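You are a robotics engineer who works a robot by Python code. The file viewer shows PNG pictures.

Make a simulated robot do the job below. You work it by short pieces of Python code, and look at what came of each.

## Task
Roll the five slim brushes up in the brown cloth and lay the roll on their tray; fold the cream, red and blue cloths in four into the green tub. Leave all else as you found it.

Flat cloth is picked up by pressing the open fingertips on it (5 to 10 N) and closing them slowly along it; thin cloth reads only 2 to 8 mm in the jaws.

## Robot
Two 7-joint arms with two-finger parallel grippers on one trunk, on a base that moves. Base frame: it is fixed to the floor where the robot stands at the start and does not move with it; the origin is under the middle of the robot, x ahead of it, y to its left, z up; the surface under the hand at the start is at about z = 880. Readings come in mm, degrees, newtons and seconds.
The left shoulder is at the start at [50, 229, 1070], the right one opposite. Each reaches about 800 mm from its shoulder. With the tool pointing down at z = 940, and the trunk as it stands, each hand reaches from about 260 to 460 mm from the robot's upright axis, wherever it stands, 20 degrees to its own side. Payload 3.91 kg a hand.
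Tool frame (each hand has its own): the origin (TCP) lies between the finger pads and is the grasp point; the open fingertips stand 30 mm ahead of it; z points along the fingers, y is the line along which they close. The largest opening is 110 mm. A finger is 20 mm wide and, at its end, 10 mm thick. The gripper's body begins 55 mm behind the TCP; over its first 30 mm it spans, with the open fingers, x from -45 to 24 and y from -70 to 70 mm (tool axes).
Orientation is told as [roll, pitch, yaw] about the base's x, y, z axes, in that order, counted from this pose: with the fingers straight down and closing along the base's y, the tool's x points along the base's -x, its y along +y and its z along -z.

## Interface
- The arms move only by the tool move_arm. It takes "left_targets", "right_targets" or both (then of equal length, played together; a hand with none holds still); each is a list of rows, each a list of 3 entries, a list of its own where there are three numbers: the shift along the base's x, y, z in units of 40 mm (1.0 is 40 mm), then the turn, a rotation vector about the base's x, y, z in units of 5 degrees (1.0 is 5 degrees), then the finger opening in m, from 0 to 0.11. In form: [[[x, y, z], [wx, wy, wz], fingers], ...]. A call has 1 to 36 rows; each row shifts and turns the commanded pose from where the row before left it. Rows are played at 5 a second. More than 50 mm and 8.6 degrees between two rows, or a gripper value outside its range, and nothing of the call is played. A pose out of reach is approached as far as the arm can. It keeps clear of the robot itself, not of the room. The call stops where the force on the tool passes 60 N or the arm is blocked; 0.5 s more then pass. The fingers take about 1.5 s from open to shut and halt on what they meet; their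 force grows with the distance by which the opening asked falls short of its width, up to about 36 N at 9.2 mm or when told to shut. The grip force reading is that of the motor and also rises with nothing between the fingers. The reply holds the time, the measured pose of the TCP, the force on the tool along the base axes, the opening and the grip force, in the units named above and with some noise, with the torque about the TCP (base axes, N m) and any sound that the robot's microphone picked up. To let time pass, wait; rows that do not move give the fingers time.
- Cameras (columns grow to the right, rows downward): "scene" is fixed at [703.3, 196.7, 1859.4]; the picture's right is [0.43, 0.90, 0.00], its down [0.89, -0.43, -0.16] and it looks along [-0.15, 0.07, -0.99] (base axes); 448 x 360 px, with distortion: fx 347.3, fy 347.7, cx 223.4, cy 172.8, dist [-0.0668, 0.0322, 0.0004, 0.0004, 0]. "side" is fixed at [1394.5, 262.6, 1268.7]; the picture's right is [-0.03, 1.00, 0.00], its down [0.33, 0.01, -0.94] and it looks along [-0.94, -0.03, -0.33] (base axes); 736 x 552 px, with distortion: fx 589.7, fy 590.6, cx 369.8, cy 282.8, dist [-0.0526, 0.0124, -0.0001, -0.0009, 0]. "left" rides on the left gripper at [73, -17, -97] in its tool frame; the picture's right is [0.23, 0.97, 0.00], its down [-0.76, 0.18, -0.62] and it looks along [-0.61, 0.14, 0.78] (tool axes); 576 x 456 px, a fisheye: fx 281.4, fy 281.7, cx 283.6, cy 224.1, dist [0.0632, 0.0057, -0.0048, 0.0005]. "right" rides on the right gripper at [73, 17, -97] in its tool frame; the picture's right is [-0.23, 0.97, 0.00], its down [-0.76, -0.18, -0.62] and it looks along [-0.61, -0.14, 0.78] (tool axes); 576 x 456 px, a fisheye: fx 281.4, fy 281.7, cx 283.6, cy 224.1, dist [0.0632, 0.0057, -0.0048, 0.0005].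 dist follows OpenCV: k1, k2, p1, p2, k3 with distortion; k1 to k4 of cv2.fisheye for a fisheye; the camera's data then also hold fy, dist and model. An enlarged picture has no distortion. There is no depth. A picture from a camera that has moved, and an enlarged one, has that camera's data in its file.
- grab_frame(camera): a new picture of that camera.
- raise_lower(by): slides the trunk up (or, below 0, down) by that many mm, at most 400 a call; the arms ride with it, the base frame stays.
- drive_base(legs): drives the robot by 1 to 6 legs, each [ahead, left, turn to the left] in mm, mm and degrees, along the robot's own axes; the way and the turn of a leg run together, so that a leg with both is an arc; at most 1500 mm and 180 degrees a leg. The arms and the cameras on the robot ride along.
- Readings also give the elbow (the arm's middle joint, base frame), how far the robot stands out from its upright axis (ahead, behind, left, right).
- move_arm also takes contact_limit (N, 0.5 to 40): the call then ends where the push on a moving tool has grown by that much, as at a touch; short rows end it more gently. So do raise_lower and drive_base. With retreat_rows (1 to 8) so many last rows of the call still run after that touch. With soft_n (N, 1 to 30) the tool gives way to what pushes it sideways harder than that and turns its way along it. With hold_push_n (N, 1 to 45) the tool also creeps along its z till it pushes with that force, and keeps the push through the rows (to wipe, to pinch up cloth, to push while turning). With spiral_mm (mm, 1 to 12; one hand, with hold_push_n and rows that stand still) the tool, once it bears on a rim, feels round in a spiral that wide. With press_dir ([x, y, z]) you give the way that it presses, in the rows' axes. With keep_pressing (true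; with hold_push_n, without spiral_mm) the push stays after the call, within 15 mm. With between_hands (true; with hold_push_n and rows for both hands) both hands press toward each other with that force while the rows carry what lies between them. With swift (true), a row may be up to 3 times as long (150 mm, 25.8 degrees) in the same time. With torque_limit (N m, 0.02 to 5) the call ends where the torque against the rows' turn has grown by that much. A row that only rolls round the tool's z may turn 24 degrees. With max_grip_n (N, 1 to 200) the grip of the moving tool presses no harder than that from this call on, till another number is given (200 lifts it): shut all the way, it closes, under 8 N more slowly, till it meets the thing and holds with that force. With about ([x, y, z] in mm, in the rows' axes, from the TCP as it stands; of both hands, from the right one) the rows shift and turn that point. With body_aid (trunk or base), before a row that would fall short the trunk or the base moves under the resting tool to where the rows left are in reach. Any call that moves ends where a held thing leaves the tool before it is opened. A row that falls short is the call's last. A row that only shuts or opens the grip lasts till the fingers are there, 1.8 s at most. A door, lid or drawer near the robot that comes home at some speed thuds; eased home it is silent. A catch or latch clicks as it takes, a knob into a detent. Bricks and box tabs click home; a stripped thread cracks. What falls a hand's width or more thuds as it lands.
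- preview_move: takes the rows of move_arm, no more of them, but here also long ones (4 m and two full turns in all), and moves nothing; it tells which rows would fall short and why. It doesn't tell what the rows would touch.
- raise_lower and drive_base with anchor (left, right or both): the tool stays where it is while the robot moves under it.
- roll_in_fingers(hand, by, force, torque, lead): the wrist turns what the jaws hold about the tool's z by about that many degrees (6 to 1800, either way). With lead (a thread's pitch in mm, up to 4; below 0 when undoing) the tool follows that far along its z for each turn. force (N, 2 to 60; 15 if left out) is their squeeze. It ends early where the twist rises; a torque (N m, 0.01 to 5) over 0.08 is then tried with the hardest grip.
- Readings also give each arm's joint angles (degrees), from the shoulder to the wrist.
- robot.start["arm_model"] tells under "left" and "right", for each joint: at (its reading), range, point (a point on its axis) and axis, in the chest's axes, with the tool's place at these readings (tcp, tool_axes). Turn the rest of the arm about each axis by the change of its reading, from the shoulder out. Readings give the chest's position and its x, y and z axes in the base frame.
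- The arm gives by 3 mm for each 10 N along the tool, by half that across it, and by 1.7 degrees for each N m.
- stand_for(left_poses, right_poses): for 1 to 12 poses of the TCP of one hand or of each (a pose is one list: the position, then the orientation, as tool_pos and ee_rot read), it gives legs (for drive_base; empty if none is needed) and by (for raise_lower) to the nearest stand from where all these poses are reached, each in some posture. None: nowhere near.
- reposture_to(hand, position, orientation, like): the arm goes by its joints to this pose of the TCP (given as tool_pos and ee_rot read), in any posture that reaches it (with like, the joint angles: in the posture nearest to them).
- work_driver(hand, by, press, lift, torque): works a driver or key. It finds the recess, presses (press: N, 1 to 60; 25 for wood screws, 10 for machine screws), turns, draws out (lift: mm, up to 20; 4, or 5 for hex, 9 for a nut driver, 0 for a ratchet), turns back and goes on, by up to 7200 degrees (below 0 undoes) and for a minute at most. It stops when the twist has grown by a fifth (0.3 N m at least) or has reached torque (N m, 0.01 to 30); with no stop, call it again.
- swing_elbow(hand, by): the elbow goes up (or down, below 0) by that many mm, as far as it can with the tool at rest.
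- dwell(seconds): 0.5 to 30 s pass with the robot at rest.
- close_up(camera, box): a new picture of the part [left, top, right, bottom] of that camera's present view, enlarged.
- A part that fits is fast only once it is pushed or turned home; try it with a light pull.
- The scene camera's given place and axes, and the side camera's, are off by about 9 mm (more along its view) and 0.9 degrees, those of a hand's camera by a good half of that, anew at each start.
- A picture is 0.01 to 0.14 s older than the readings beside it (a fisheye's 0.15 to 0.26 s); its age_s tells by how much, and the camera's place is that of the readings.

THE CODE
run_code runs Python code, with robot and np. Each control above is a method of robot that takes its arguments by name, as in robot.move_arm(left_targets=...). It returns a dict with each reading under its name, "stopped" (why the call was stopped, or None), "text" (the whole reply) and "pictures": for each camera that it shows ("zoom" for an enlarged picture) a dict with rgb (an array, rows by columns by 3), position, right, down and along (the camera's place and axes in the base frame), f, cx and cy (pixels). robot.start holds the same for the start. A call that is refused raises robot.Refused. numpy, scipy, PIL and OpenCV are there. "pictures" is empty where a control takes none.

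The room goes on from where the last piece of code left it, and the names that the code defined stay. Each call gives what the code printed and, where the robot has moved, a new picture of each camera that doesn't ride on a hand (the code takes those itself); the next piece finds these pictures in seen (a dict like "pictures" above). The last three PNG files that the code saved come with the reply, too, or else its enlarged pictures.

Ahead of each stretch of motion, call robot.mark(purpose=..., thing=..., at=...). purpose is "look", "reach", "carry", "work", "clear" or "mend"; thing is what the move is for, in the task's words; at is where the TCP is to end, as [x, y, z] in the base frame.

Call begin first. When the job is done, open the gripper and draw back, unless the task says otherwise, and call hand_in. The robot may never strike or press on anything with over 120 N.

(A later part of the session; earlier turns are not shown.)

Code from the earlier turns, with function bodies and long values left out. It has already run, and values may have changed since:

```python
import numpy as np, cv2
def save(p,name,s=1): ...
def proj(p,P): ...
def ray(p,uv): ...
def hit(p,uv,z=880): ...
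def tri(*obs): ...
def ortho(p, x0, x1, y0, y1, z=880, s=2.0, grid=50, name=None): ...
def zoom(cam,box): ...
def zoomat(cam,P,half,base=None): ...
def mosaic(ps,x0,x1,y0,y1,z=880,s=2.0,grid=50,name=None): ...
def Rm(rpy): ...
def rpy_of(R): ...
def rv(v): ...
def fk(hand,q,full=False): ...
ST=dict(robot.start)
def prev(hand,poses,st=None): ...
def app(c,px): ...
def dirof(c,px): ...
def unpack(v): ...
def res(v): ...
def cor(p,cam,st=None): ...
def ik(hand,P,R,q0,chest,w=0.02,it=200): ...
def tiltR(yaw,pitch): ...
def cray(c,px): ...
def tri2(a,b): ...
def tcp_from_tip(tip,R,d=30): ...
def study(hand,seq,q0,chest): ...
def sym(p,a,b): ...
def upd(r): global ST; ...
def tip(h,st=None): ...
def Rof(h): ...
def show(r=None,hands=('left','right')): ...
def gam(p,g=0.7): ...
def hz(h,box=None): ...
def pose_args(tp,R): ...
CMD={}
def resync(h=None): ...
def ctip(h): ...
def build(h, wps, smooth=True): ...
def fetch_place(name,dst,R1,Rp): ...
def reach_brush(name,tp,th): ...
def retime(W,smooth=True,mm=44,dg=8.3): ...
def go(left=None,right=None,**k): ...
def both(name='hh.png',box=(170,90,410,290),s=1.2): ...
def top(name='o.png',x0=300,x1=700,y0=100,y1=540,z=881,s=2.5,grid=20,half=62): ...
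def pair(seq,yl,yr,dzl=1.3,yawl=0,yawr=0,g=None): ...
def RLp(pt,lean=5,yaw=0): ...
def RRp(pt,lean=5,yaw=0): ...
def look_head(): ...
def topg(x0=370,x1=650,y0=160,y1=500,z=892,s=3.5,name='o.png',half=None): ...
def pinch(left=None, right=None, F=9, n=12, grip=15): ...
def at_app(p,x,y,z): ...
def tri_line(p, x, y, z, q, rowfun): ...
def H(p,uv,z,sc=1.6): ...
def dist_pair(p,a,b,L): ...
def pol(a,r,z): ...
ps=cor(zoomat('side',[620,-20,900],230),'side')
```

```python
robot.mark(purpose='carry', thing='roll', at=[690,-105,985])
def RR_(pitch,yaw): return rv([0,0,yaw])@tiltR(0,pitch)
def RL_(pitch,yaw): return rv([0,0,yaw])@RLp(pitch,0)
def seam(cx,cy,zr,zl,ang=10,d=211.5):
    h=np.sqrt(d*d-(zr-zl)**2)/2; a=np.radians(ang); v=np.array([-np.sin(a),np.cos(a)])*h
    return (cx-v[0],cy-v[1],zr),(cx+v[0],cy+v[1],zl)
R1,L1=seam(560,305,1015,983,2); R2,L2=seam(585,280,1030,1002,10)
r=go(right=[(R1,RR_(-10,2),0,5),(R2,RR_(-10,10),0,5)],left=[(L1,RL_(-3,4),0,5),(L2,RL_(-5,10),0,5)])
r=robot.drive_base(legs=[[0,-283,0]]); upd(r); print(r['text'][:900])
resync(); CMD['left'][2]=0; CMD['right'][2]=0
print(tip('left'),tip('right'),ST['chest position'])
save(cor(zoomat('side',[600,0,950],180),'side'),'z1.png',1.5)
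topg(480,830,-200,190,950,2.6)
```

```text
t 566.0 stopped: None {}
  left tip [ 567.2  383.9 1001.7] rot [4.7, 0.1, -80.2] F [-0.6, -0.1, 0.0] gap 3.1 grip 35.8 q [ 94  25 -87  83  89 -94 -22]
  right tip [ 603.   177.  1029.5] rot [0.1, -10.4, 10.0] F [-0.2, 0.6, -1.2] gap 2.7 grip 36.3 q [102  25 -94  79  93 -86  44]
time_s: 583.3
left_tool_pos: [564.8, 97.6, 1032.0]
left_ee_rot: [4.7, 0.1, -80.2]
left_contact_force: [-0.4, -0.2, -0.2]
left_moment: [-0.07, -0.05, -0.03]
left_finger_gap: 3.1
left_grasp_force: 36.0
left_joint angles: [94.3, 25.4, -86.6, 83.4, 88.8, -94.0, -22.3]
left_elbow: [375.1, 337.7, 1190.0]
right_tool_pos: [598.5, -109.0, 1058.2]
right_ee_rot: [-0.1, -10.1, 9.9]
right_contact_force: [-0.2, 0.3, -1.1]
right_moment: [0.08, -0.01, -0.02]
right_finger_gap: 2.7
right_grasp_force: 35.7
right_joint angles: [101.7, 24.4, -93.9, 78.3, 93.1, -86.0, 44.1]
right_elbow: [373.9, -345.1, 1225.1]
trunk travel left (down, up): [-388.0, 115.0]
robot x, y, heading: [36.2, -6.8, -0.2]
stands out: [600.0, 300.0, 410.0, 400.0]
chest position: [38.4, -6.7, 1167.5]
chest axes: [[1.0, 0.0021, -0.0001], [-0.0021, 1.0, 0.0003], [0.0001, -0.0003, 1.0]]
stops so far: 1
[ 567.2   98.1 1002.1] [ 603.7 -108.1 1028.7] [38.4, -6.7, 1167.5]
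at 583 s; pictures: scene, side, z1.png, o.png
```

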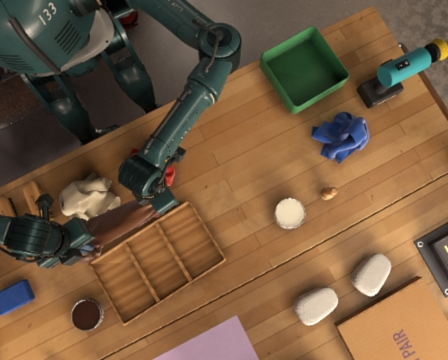

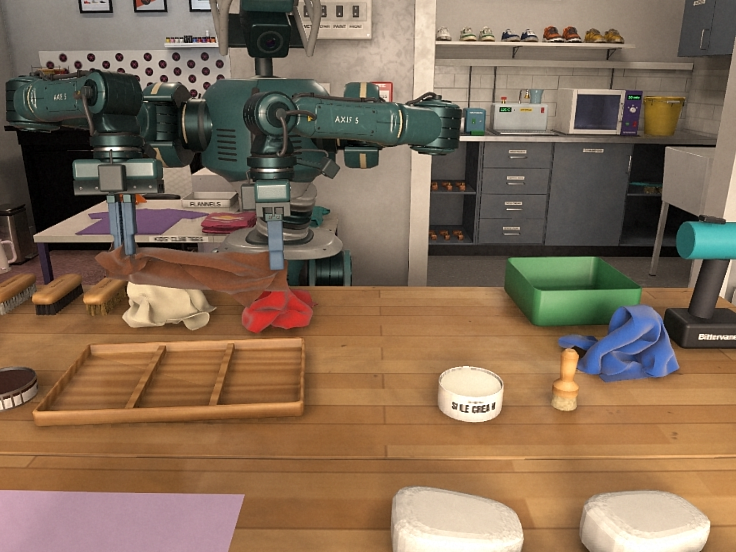

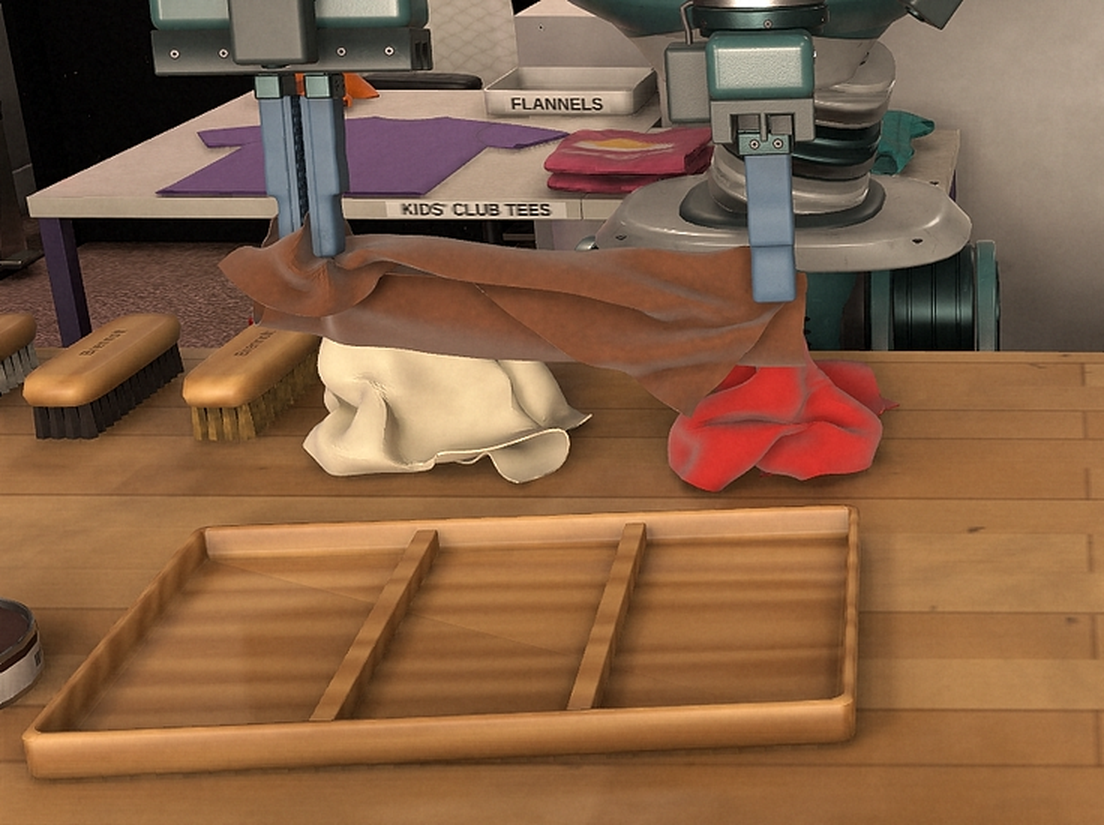

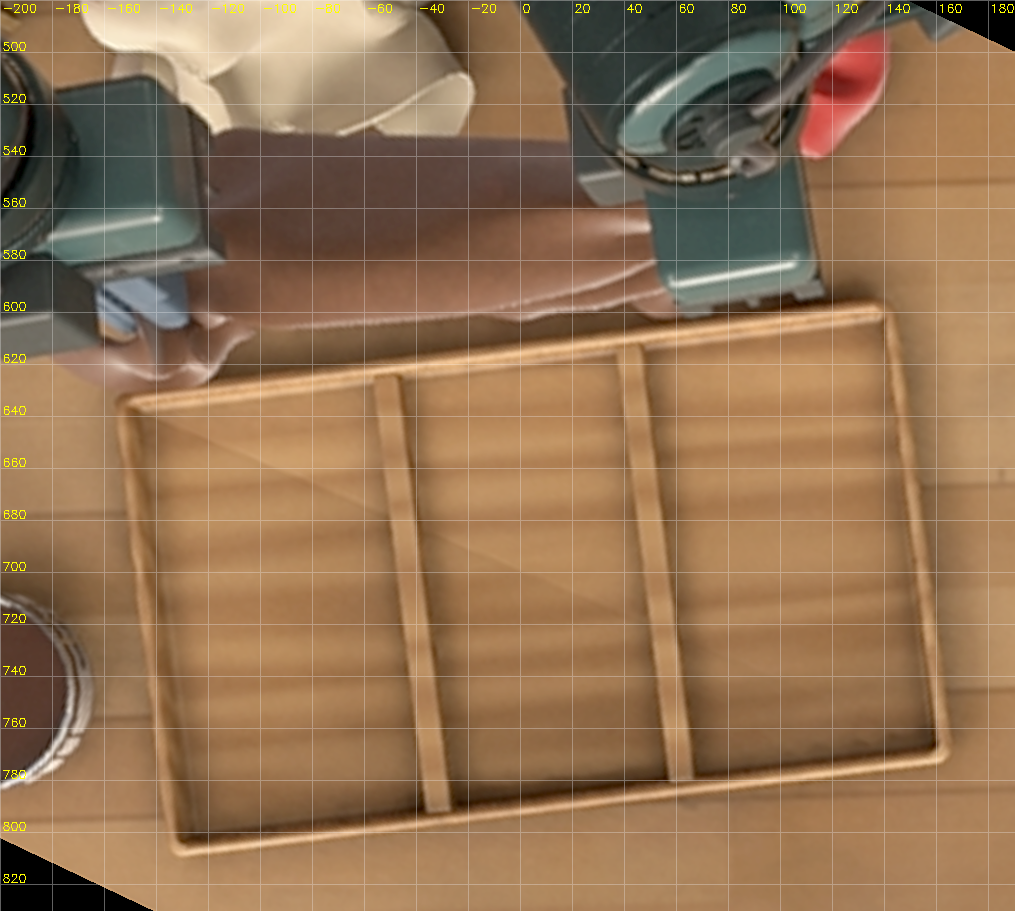

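```python
ps=cor(zoomat('side',[600,0,950],180),'side')
def atx(p,uv,x,sc=1.5):
    d=ray(p,(uv[0]/sc,uv[1]/sc)); o=np.array(p['position'],float); return np.round(o+d*(x-o[0])/d[0],1)
for nm,uv,x in [('bot R',(345,344),582),('bot R2',(430,353),580),('bot M',(560,362),575),('bot L',(770,365),567),('tail',(683,415),590),('tipR',(327,256),612),('tipL',(773,302),578),('endR',(255,325),570),('cornerR',(218,263),615)]:
    print(nm,atx(ps,uv,x))
both()
```

```text
bot R [ 582.  -112.8  977.4]
bot R2 [580.  -71.6 972.6]
bot M [575.   -8.6 967.1]
bot L [567.   94.9 964.3]
tail [590.   55.2 945.8]
tipR [ 612.  -101.6 1032. ]
tipL [ 578.   100.3 1001.2]
endR [ 570.  -162.8  982.4]
cornerR [ 615.  -152.4 1028.7]
at 583 s; pictures: hh.png
```

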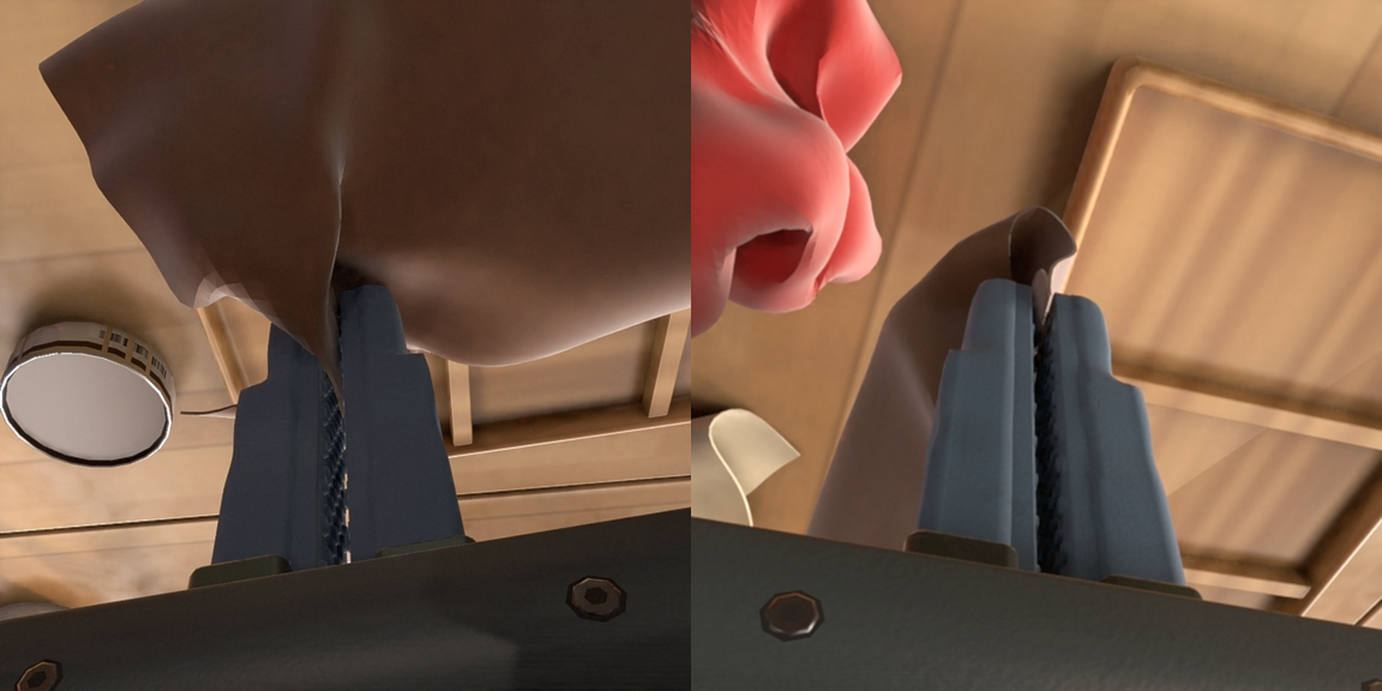

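```python
R1,L1=seam(598,12,976,946,10); R2,L2=seam(660,16,970,942,9.5); R3,L3=seam(718,19,968,940,9)
r=go(right=[(R1,RR_(-25,10),0,7),(R2,RR_(-33,10),0,6),(R3,RR_(-40,9),0,6)],left=[(L1,RL_(-12,10),0,7),(L2,RL_(-18,10),0,6),(L3,RL_(-24,9),0,6)])
print(np.linalg.norm(tip('left')-tip('right')))
save(cor(zoomat('side',[700,0,920],180),'side'),'z1.png',1.5)
topg(560,850,-200,190,920,2.6)
both()
```

```text
t 587.5 stopped: None {}
  left tip [701.4 122.1 939.7] rot [23.8, 0.1, -80.8] F [-0.1, -0.3, -0.5] gap 3.1 grip 36.1 q [ 88  19 -92  64  70 -74 -32]
  right tip [734.4 -84.3 967.7] rot [0.1, -40.2, 9.1] F [-0.2, 0.1, -0.9] gap 2.7 grip 36.6 q [ 91  20 -98  70  63 -55  52]
210.85755970441002
at 588 s; pictures: scene, side, z1.png, o.png, hh.png
```

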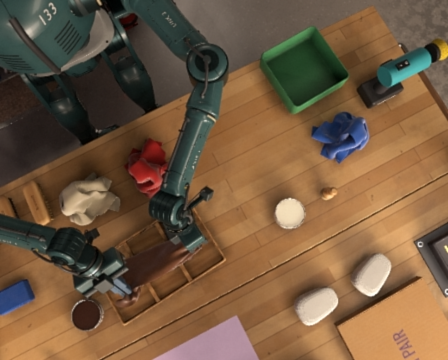

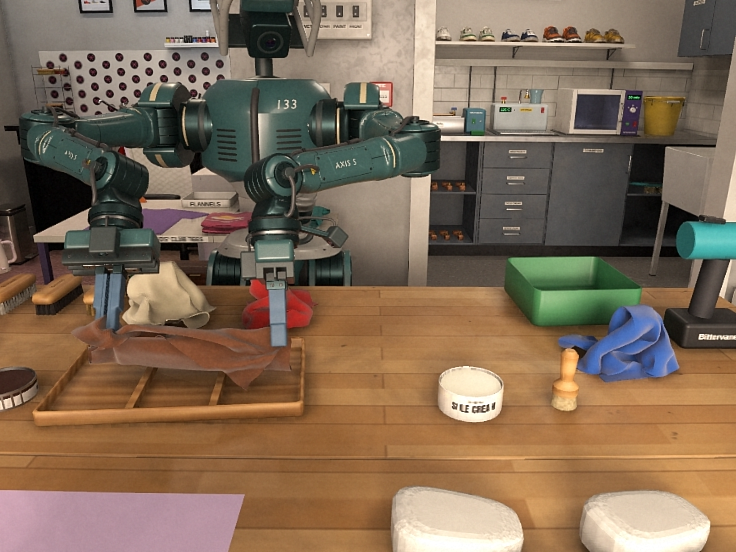

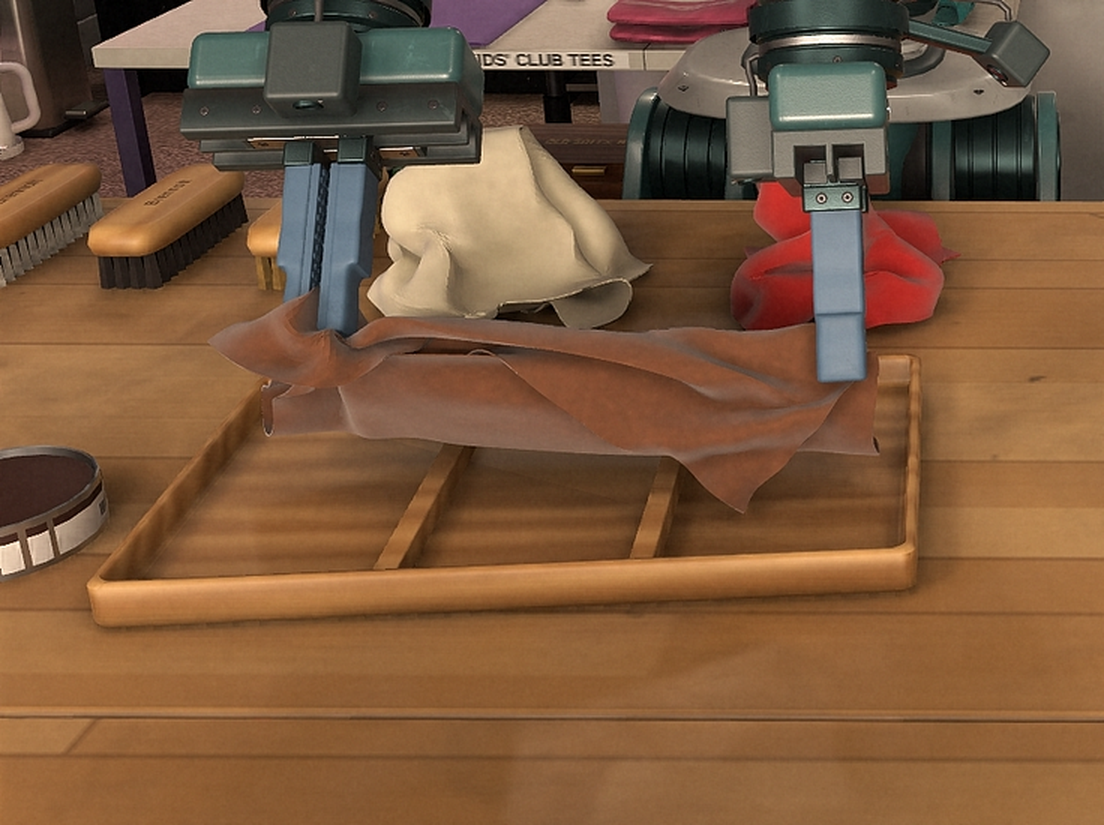

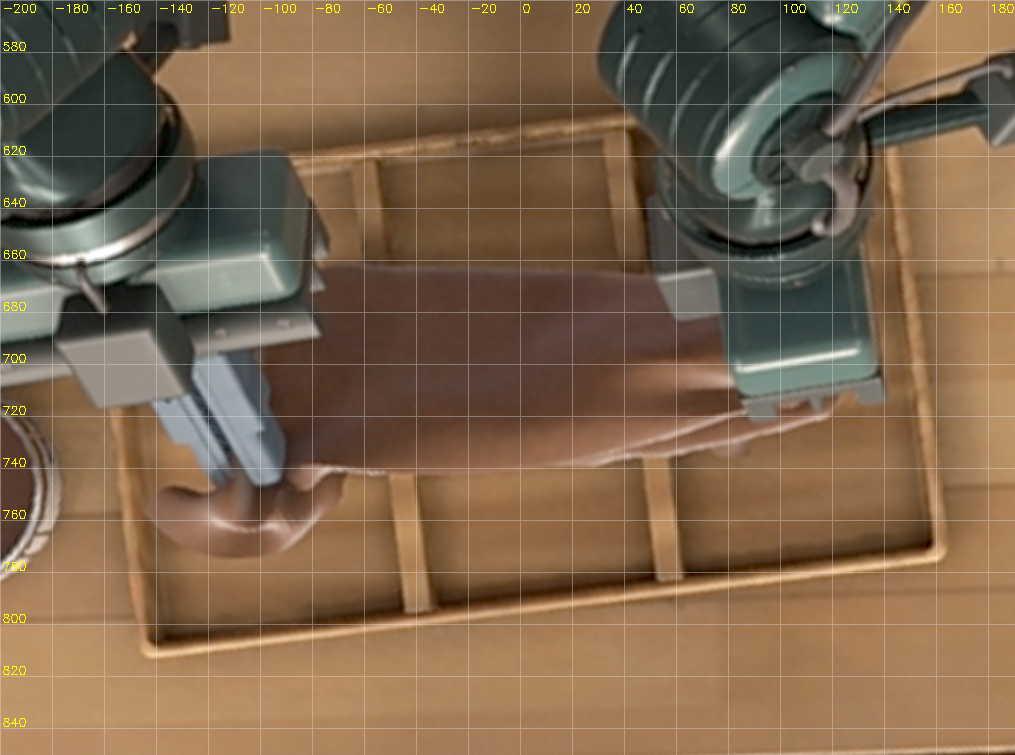

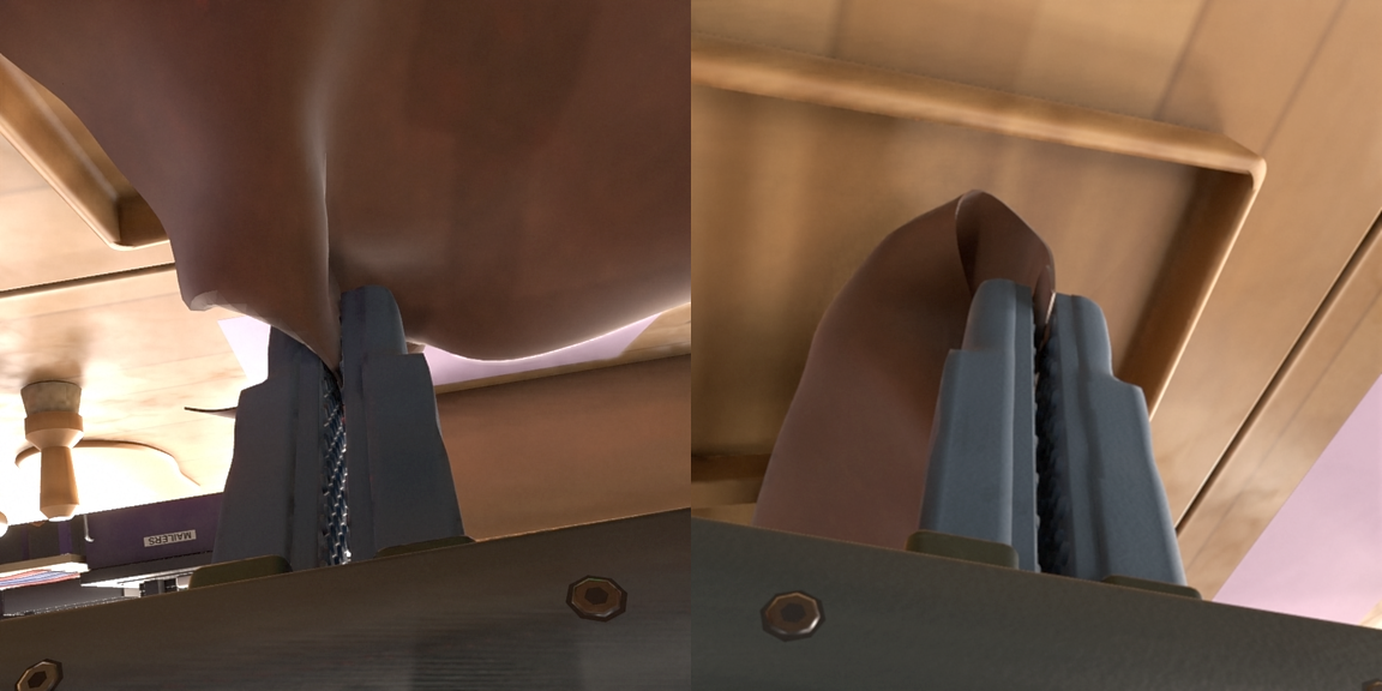

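```python
R1,L1=seam(748,22,966,939,9); R2,L2=seam(746,22,953,930,9)
r=go(right=[(R1,RR_(-42,9),0,4),(R2,RR_(-42,9),0,3)],left=[(L1,RL_(-28,9),0,4),(L2,RL_(-28,9),0,3)])
robot.mark(purpose='work', thing='roll', at=[660,-88,965])
R3,L3=seam(712,18,949,928,8)
r=go(right=[(R3,RR_(-46,8),0,6)],left=[(L3,RL_(-34,8),0,6)],contact_limit=4)
save(cor(zoomat('side',[700,0,920],180),'side'),'z1.png',1.5)
topg(560,850,-200,190,920,2.6)
both()
```

```text
t 589.6 stopped: None {}
  left tip [729.8 126.1 929.5] rot [27.8, 0.1, -80.8] F [0.2, -0.8, 0.0] gap 3.1 grip 36.2 q [ 87  16 -92  58  66 -69 -35]
  right tip [762.3 -81.9 953.1] rot [0.2, -42.0, 9.0] F [0.0, 0.6, -0.5] gap 2.7 grip 36.4 q [ 89  16 -99  61  63 -50  49]
t 591.7 stopped: None {}
  left tip [697.2 122.3 927.8] rot [33.8, 0.1, -81.8] F [0.3, -0.9, -0.3] gap 3.1 grip 35.9 q [ 87  24 -96  76  57 -68 -21]
  right tip [726.9 -86.2 949.7] rot [0.1, -46.2, 8.0] F [0.4, 0.4, -0.5] gap 2.7 grip 35.9 q [  89   23 -101   77   50  -52   65]
at 592 s; pictures: scene, side, z1.png, o.png, hh.png
```

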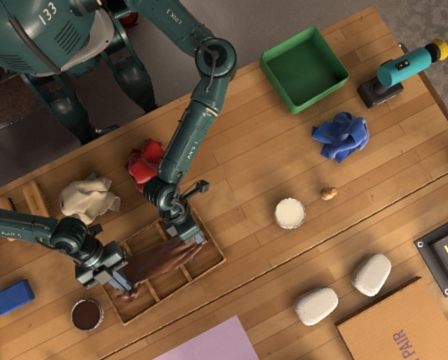

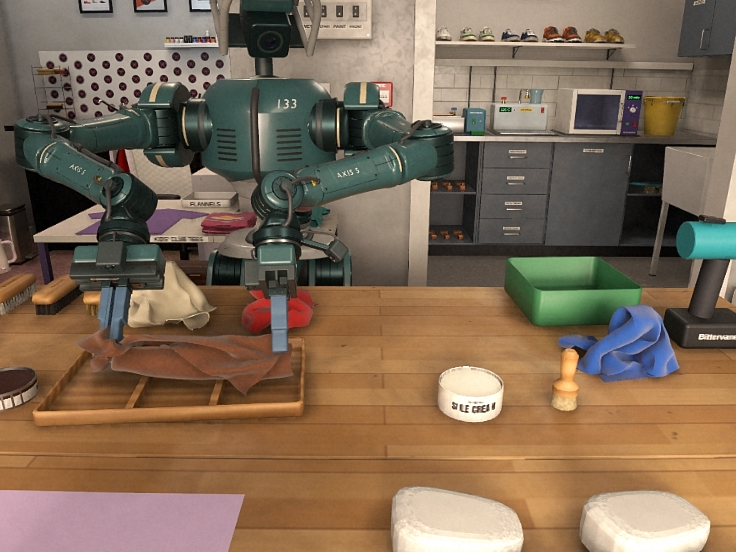

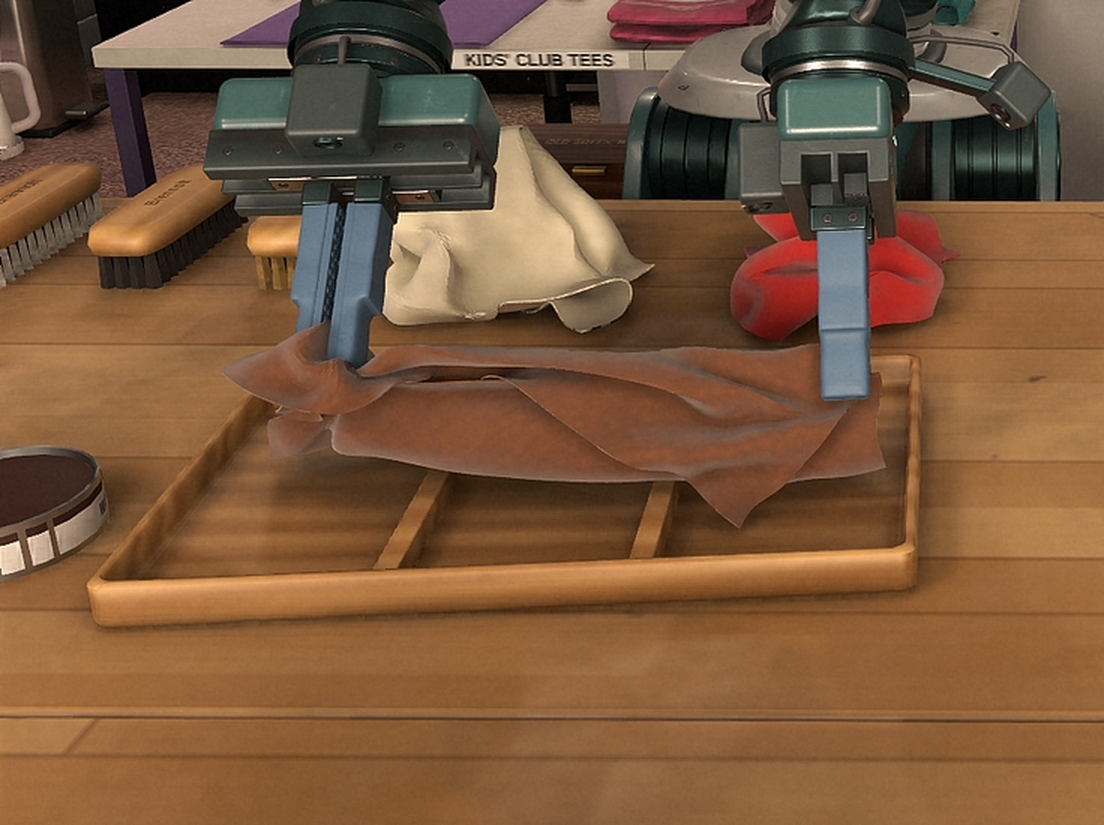

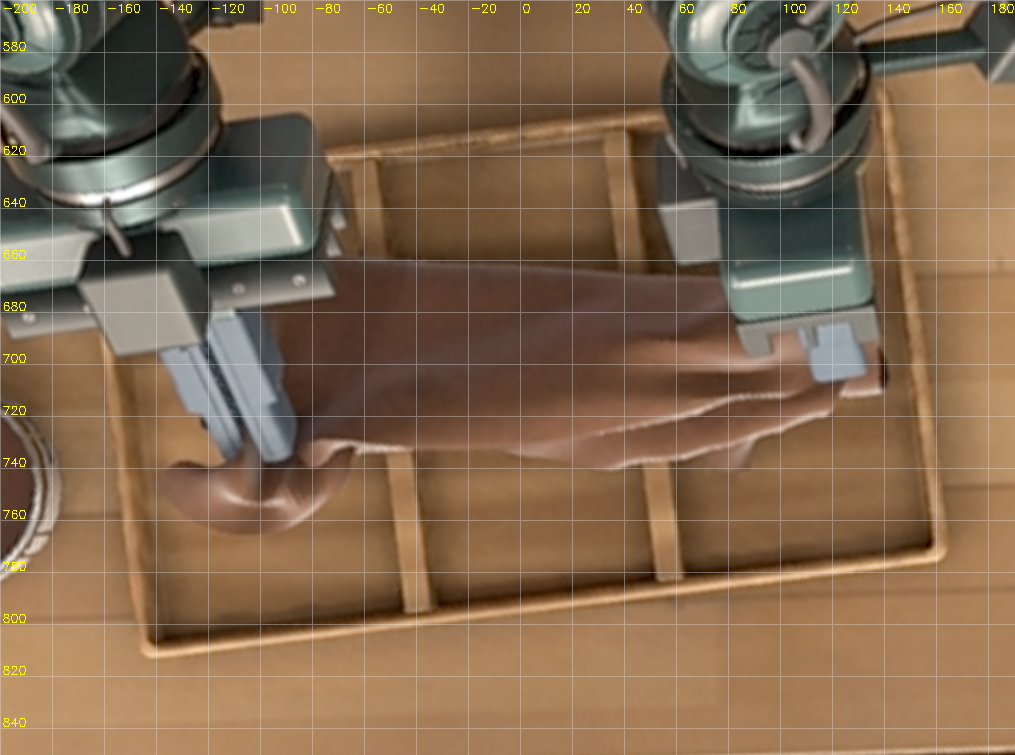

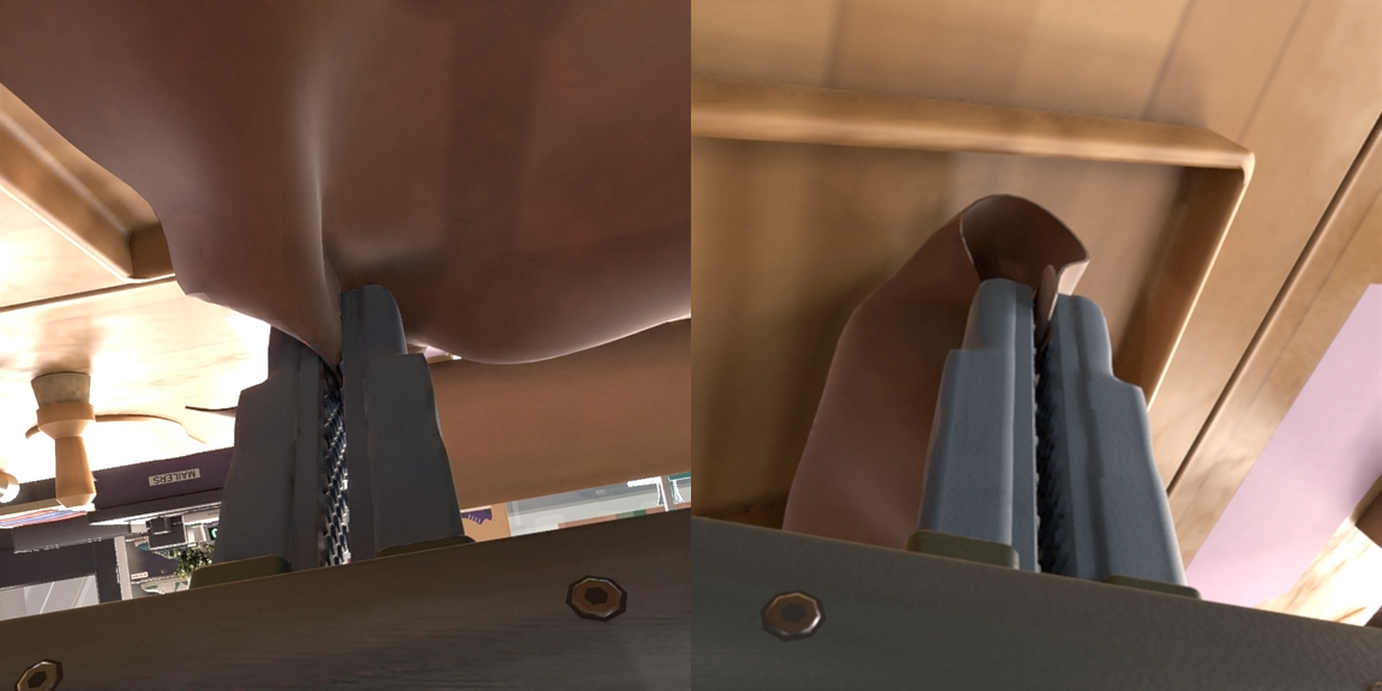

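```python
resync(); CMD['left'][2]=0; CMD['right'][2]=0
tR=tip('right'); tL=tip('left')
r=go(right=[((tR[0]-8,tR[1]-1,924),None,0,5)],left=[((tL[0]-6,tL[1],918),None,0,5)],contact_limit=2)
resync(); CMD['left'][2]=0; CMD['right'][2]=0
print(np.linalg.norm(tip('left')-tip('right')))
save(cor(zoomat('side',[700,-70,920],90),'side'),'z1.png',1.5)
topg(560,850,-200,190,920,2.6)
```

```text
t 594.0 stopped: stopped in row 5 (right hand): the force on the tool changed by as much as was asked; the commanded pose now lies on the row's line, as far along as the tool got {}
  left tip [692.  122.  919.9] rot [33.8, 0.1, -81.8] F [0.2, -0.9, 0.0] gap 3.1 grip 35.8 q [ 86  24 -96  77  56 -68 -20]
  right tip [719.9 -86.4 927.6] rot [0.1, -46.1, 8.1] F [0.2, 0.7, -0.3] gap 2.7 grip 36.5 q [  87   23 -102   78   47  -50   68]
210.42429043198987
at 595 s; pictures: scene, side, z1.png, o.png
```

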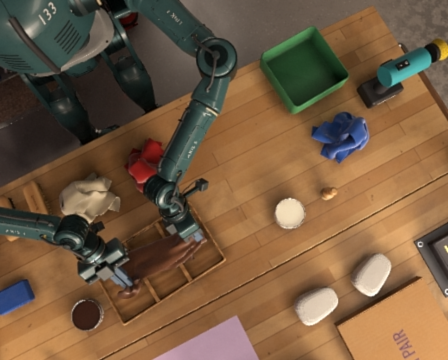

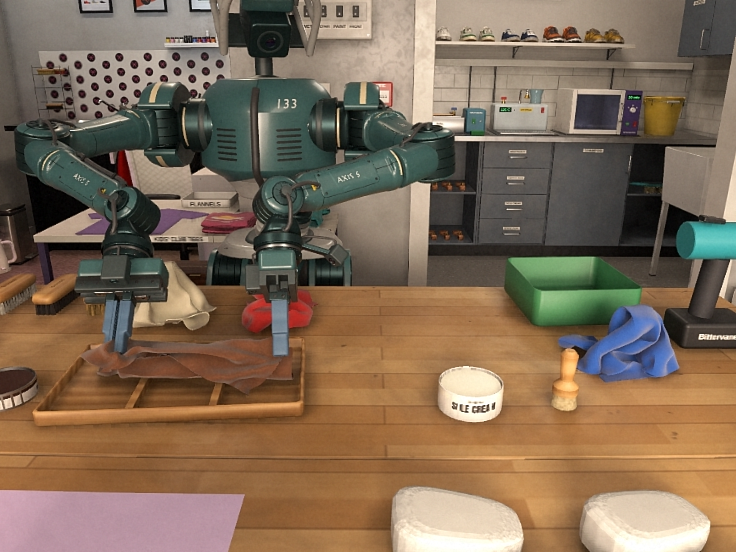

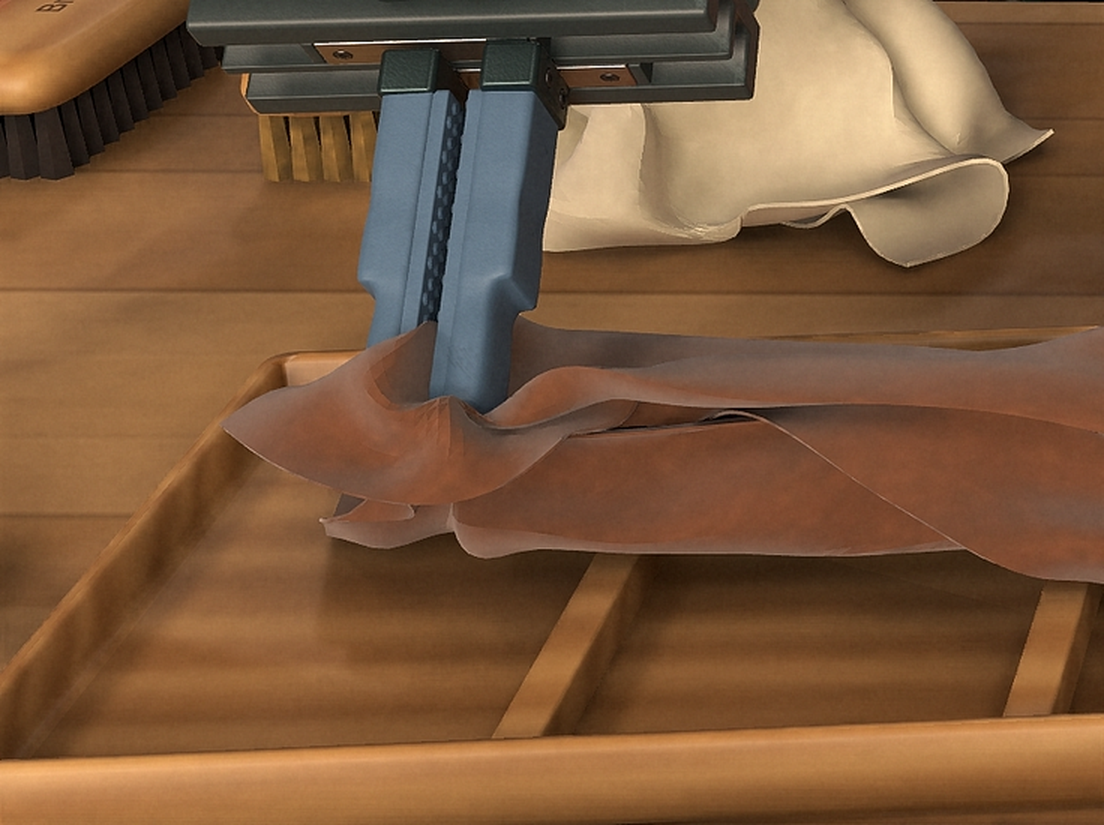

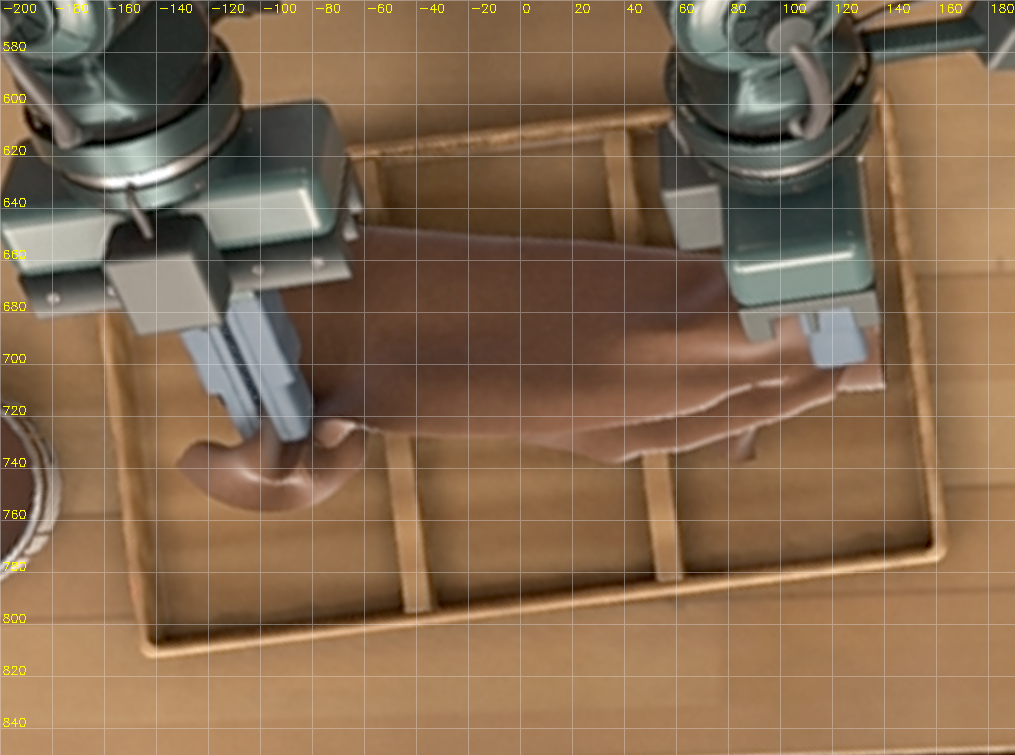

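```python
R1,L1=seam(712,19,958,936,8); R2,L2=seam(766,25,958,936,8); R3,L3=seam(764,25,938,926,8)
r=go(right=[(R1,RR_(-44,8),0,3),(R2,RR_(-44,8),0,5),(R3,RR_(-44,8),0,3)],left=[(L1,RL_(-34,8),0,3),(L2,RL_(-34,8),0,5),(L3,RL_(-34,8),0,3)])
R4,L4=seam(757,24,922,921,8)
r=go(right=[(R4,None,0,4)],left=[(L4,None,0,4)],contact_limit=2)
resync(); CMD['left'][2]=0; CMD['right'][2]=0
print(np.linalg.norm(tip('left')-tip('right')))
save(cor(zoomat('side',[740,0,915],170),'side'),'z1.png',1.5)
topg(560,850,-200,190,915,2.6)
```

```text
t 597.1 stopped: None {}
  left tip [749.6 129.6 926.4] rot [34.1, -0.2, -81.9] F [0.2, -1.6, -0.2] gap 3.1 grip 35.9 q [ 85  17 -93  58  60 -63 -32]
  right tip [779.  -79.8 938.4] rot [0.0, -43.9, 7.9] F [0.3, 0.6, -0.2] gap 2.7 grip 36.0 q [ 87  13 -99  54  61 -46  50]
t 598.6 stopped: stopped in row 4 (right hand): the force on the tool changed by as much as was asked; the commanded pose now lies on the row's line, as far along as the tool got {}
  left tip [744.2 128.9 922. ] rot [34.1, -0.2, -81.9] F [0.2, -1.4, 0.1] gap 3.1 grip 36.0 q [ 85  18 -93  60  59 -63 -31]
  right tip [773.3 -80.7 925.3] rot [0.1, -43.8, 7.8] F [-0.1, 1.1, -0.4] gap 2.7 grip 36.2 q [  86   14 -100   56   59  -46   52]
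211.65170172853456
at 599 s; pictures: scene, side, z1.png, o.png
```

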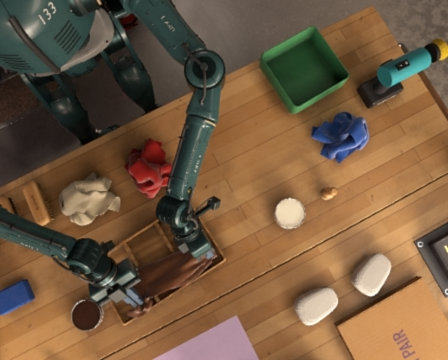

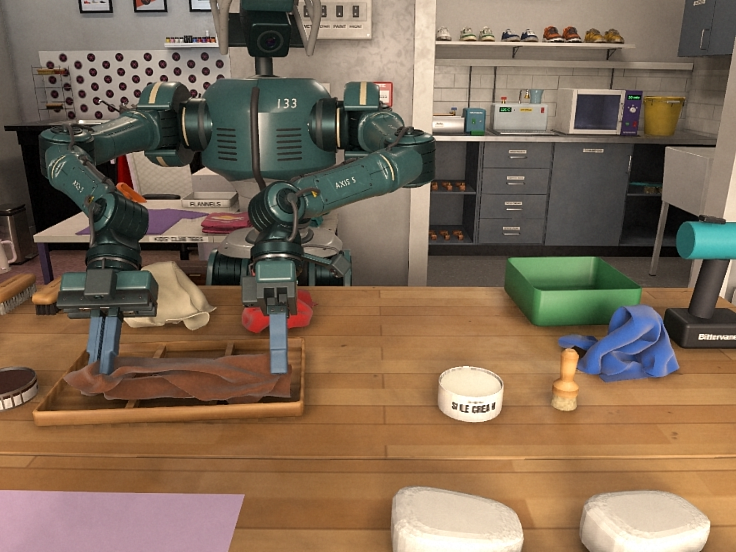

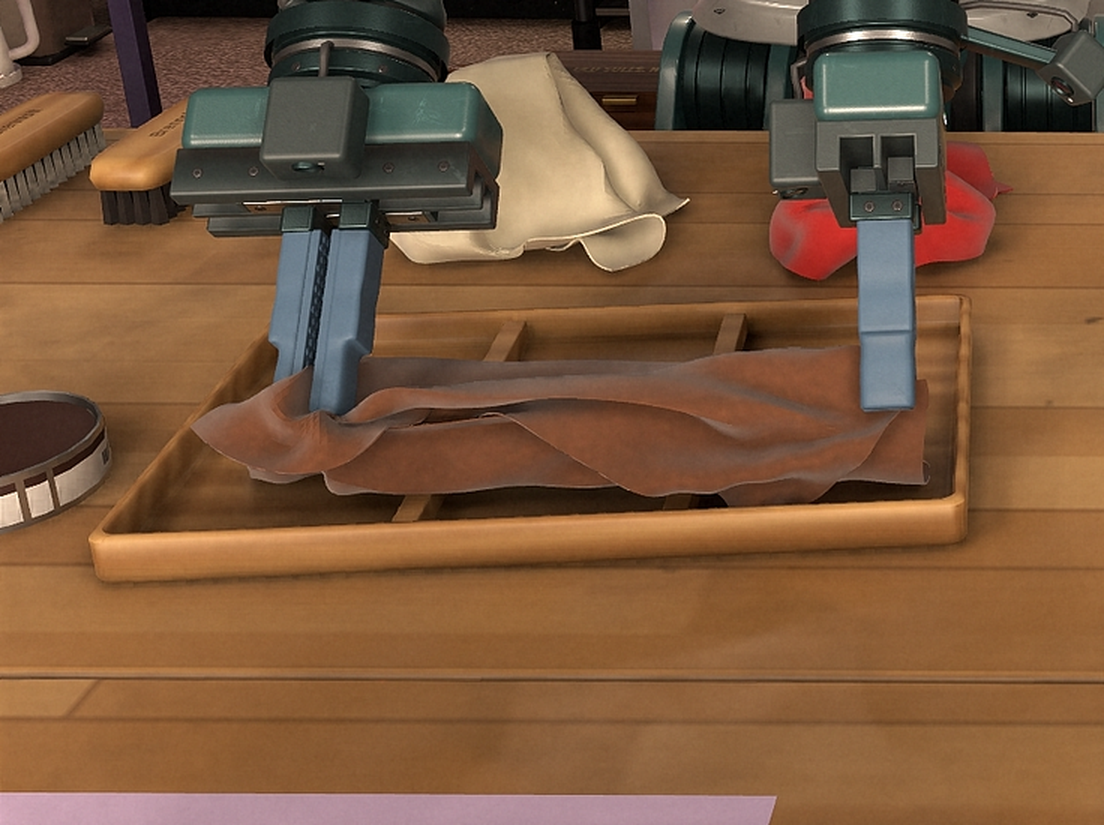

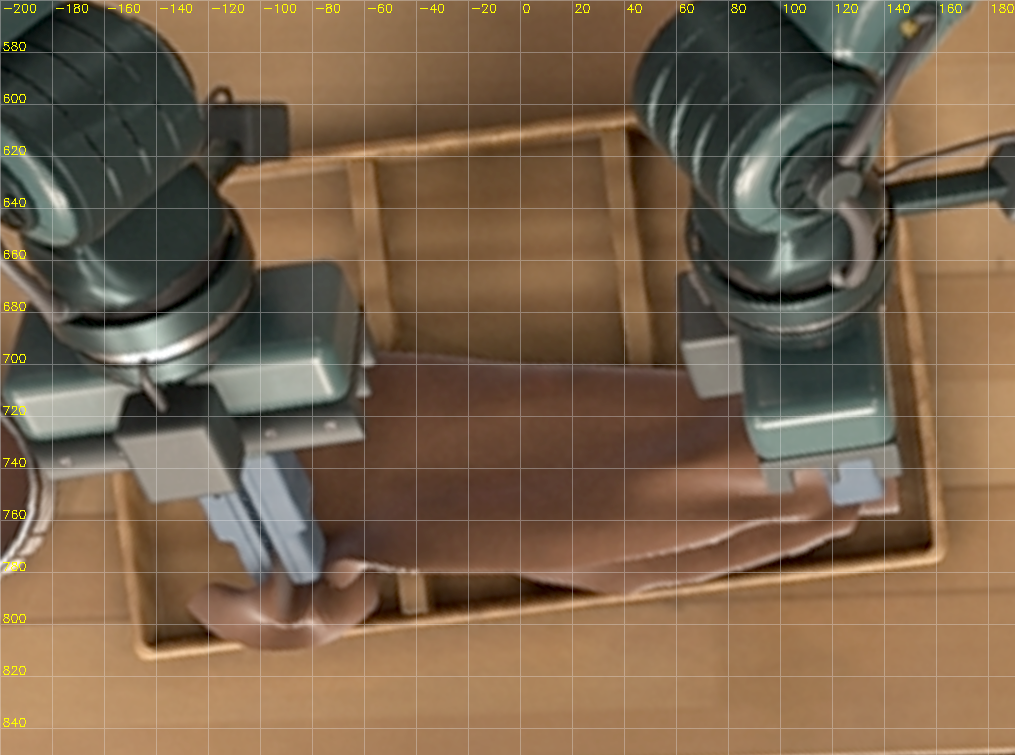

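```python
R5,L5=seam(718,20,924.5,921,8)
r=go(right=[(R5,None,0,8)],left=[(L5,None,0,8)],contact_limit=5,smooth=False)
resync(); CMD['left'][2]=0; CMD['right'][2]=0
save(cor(zoomat('side',[720,0,915],170),'side'),'z1.png',1.5)
topg(560,850,-200,190,915,2.6)
```

```text
t 600.7 stopped: None {}
  left tip [703.7 125.6 921.3] rot [34.1, -0.2, -81.9] F [0.2, -1.9, 0.1] gap 3.1 grip 35.6 q [ 85  23 -94  74  56 -67 -22]
  right tip [732.5 -84.9 925. ] rot [0.1, -43.8, 7.8] F [0.1, 1.6, 0.0] gap 2.7 grip 36.5 q [  86   20 -100   72   52  -50   62]
at 601 s; pictures: scene, side, z1.png, o.png
```

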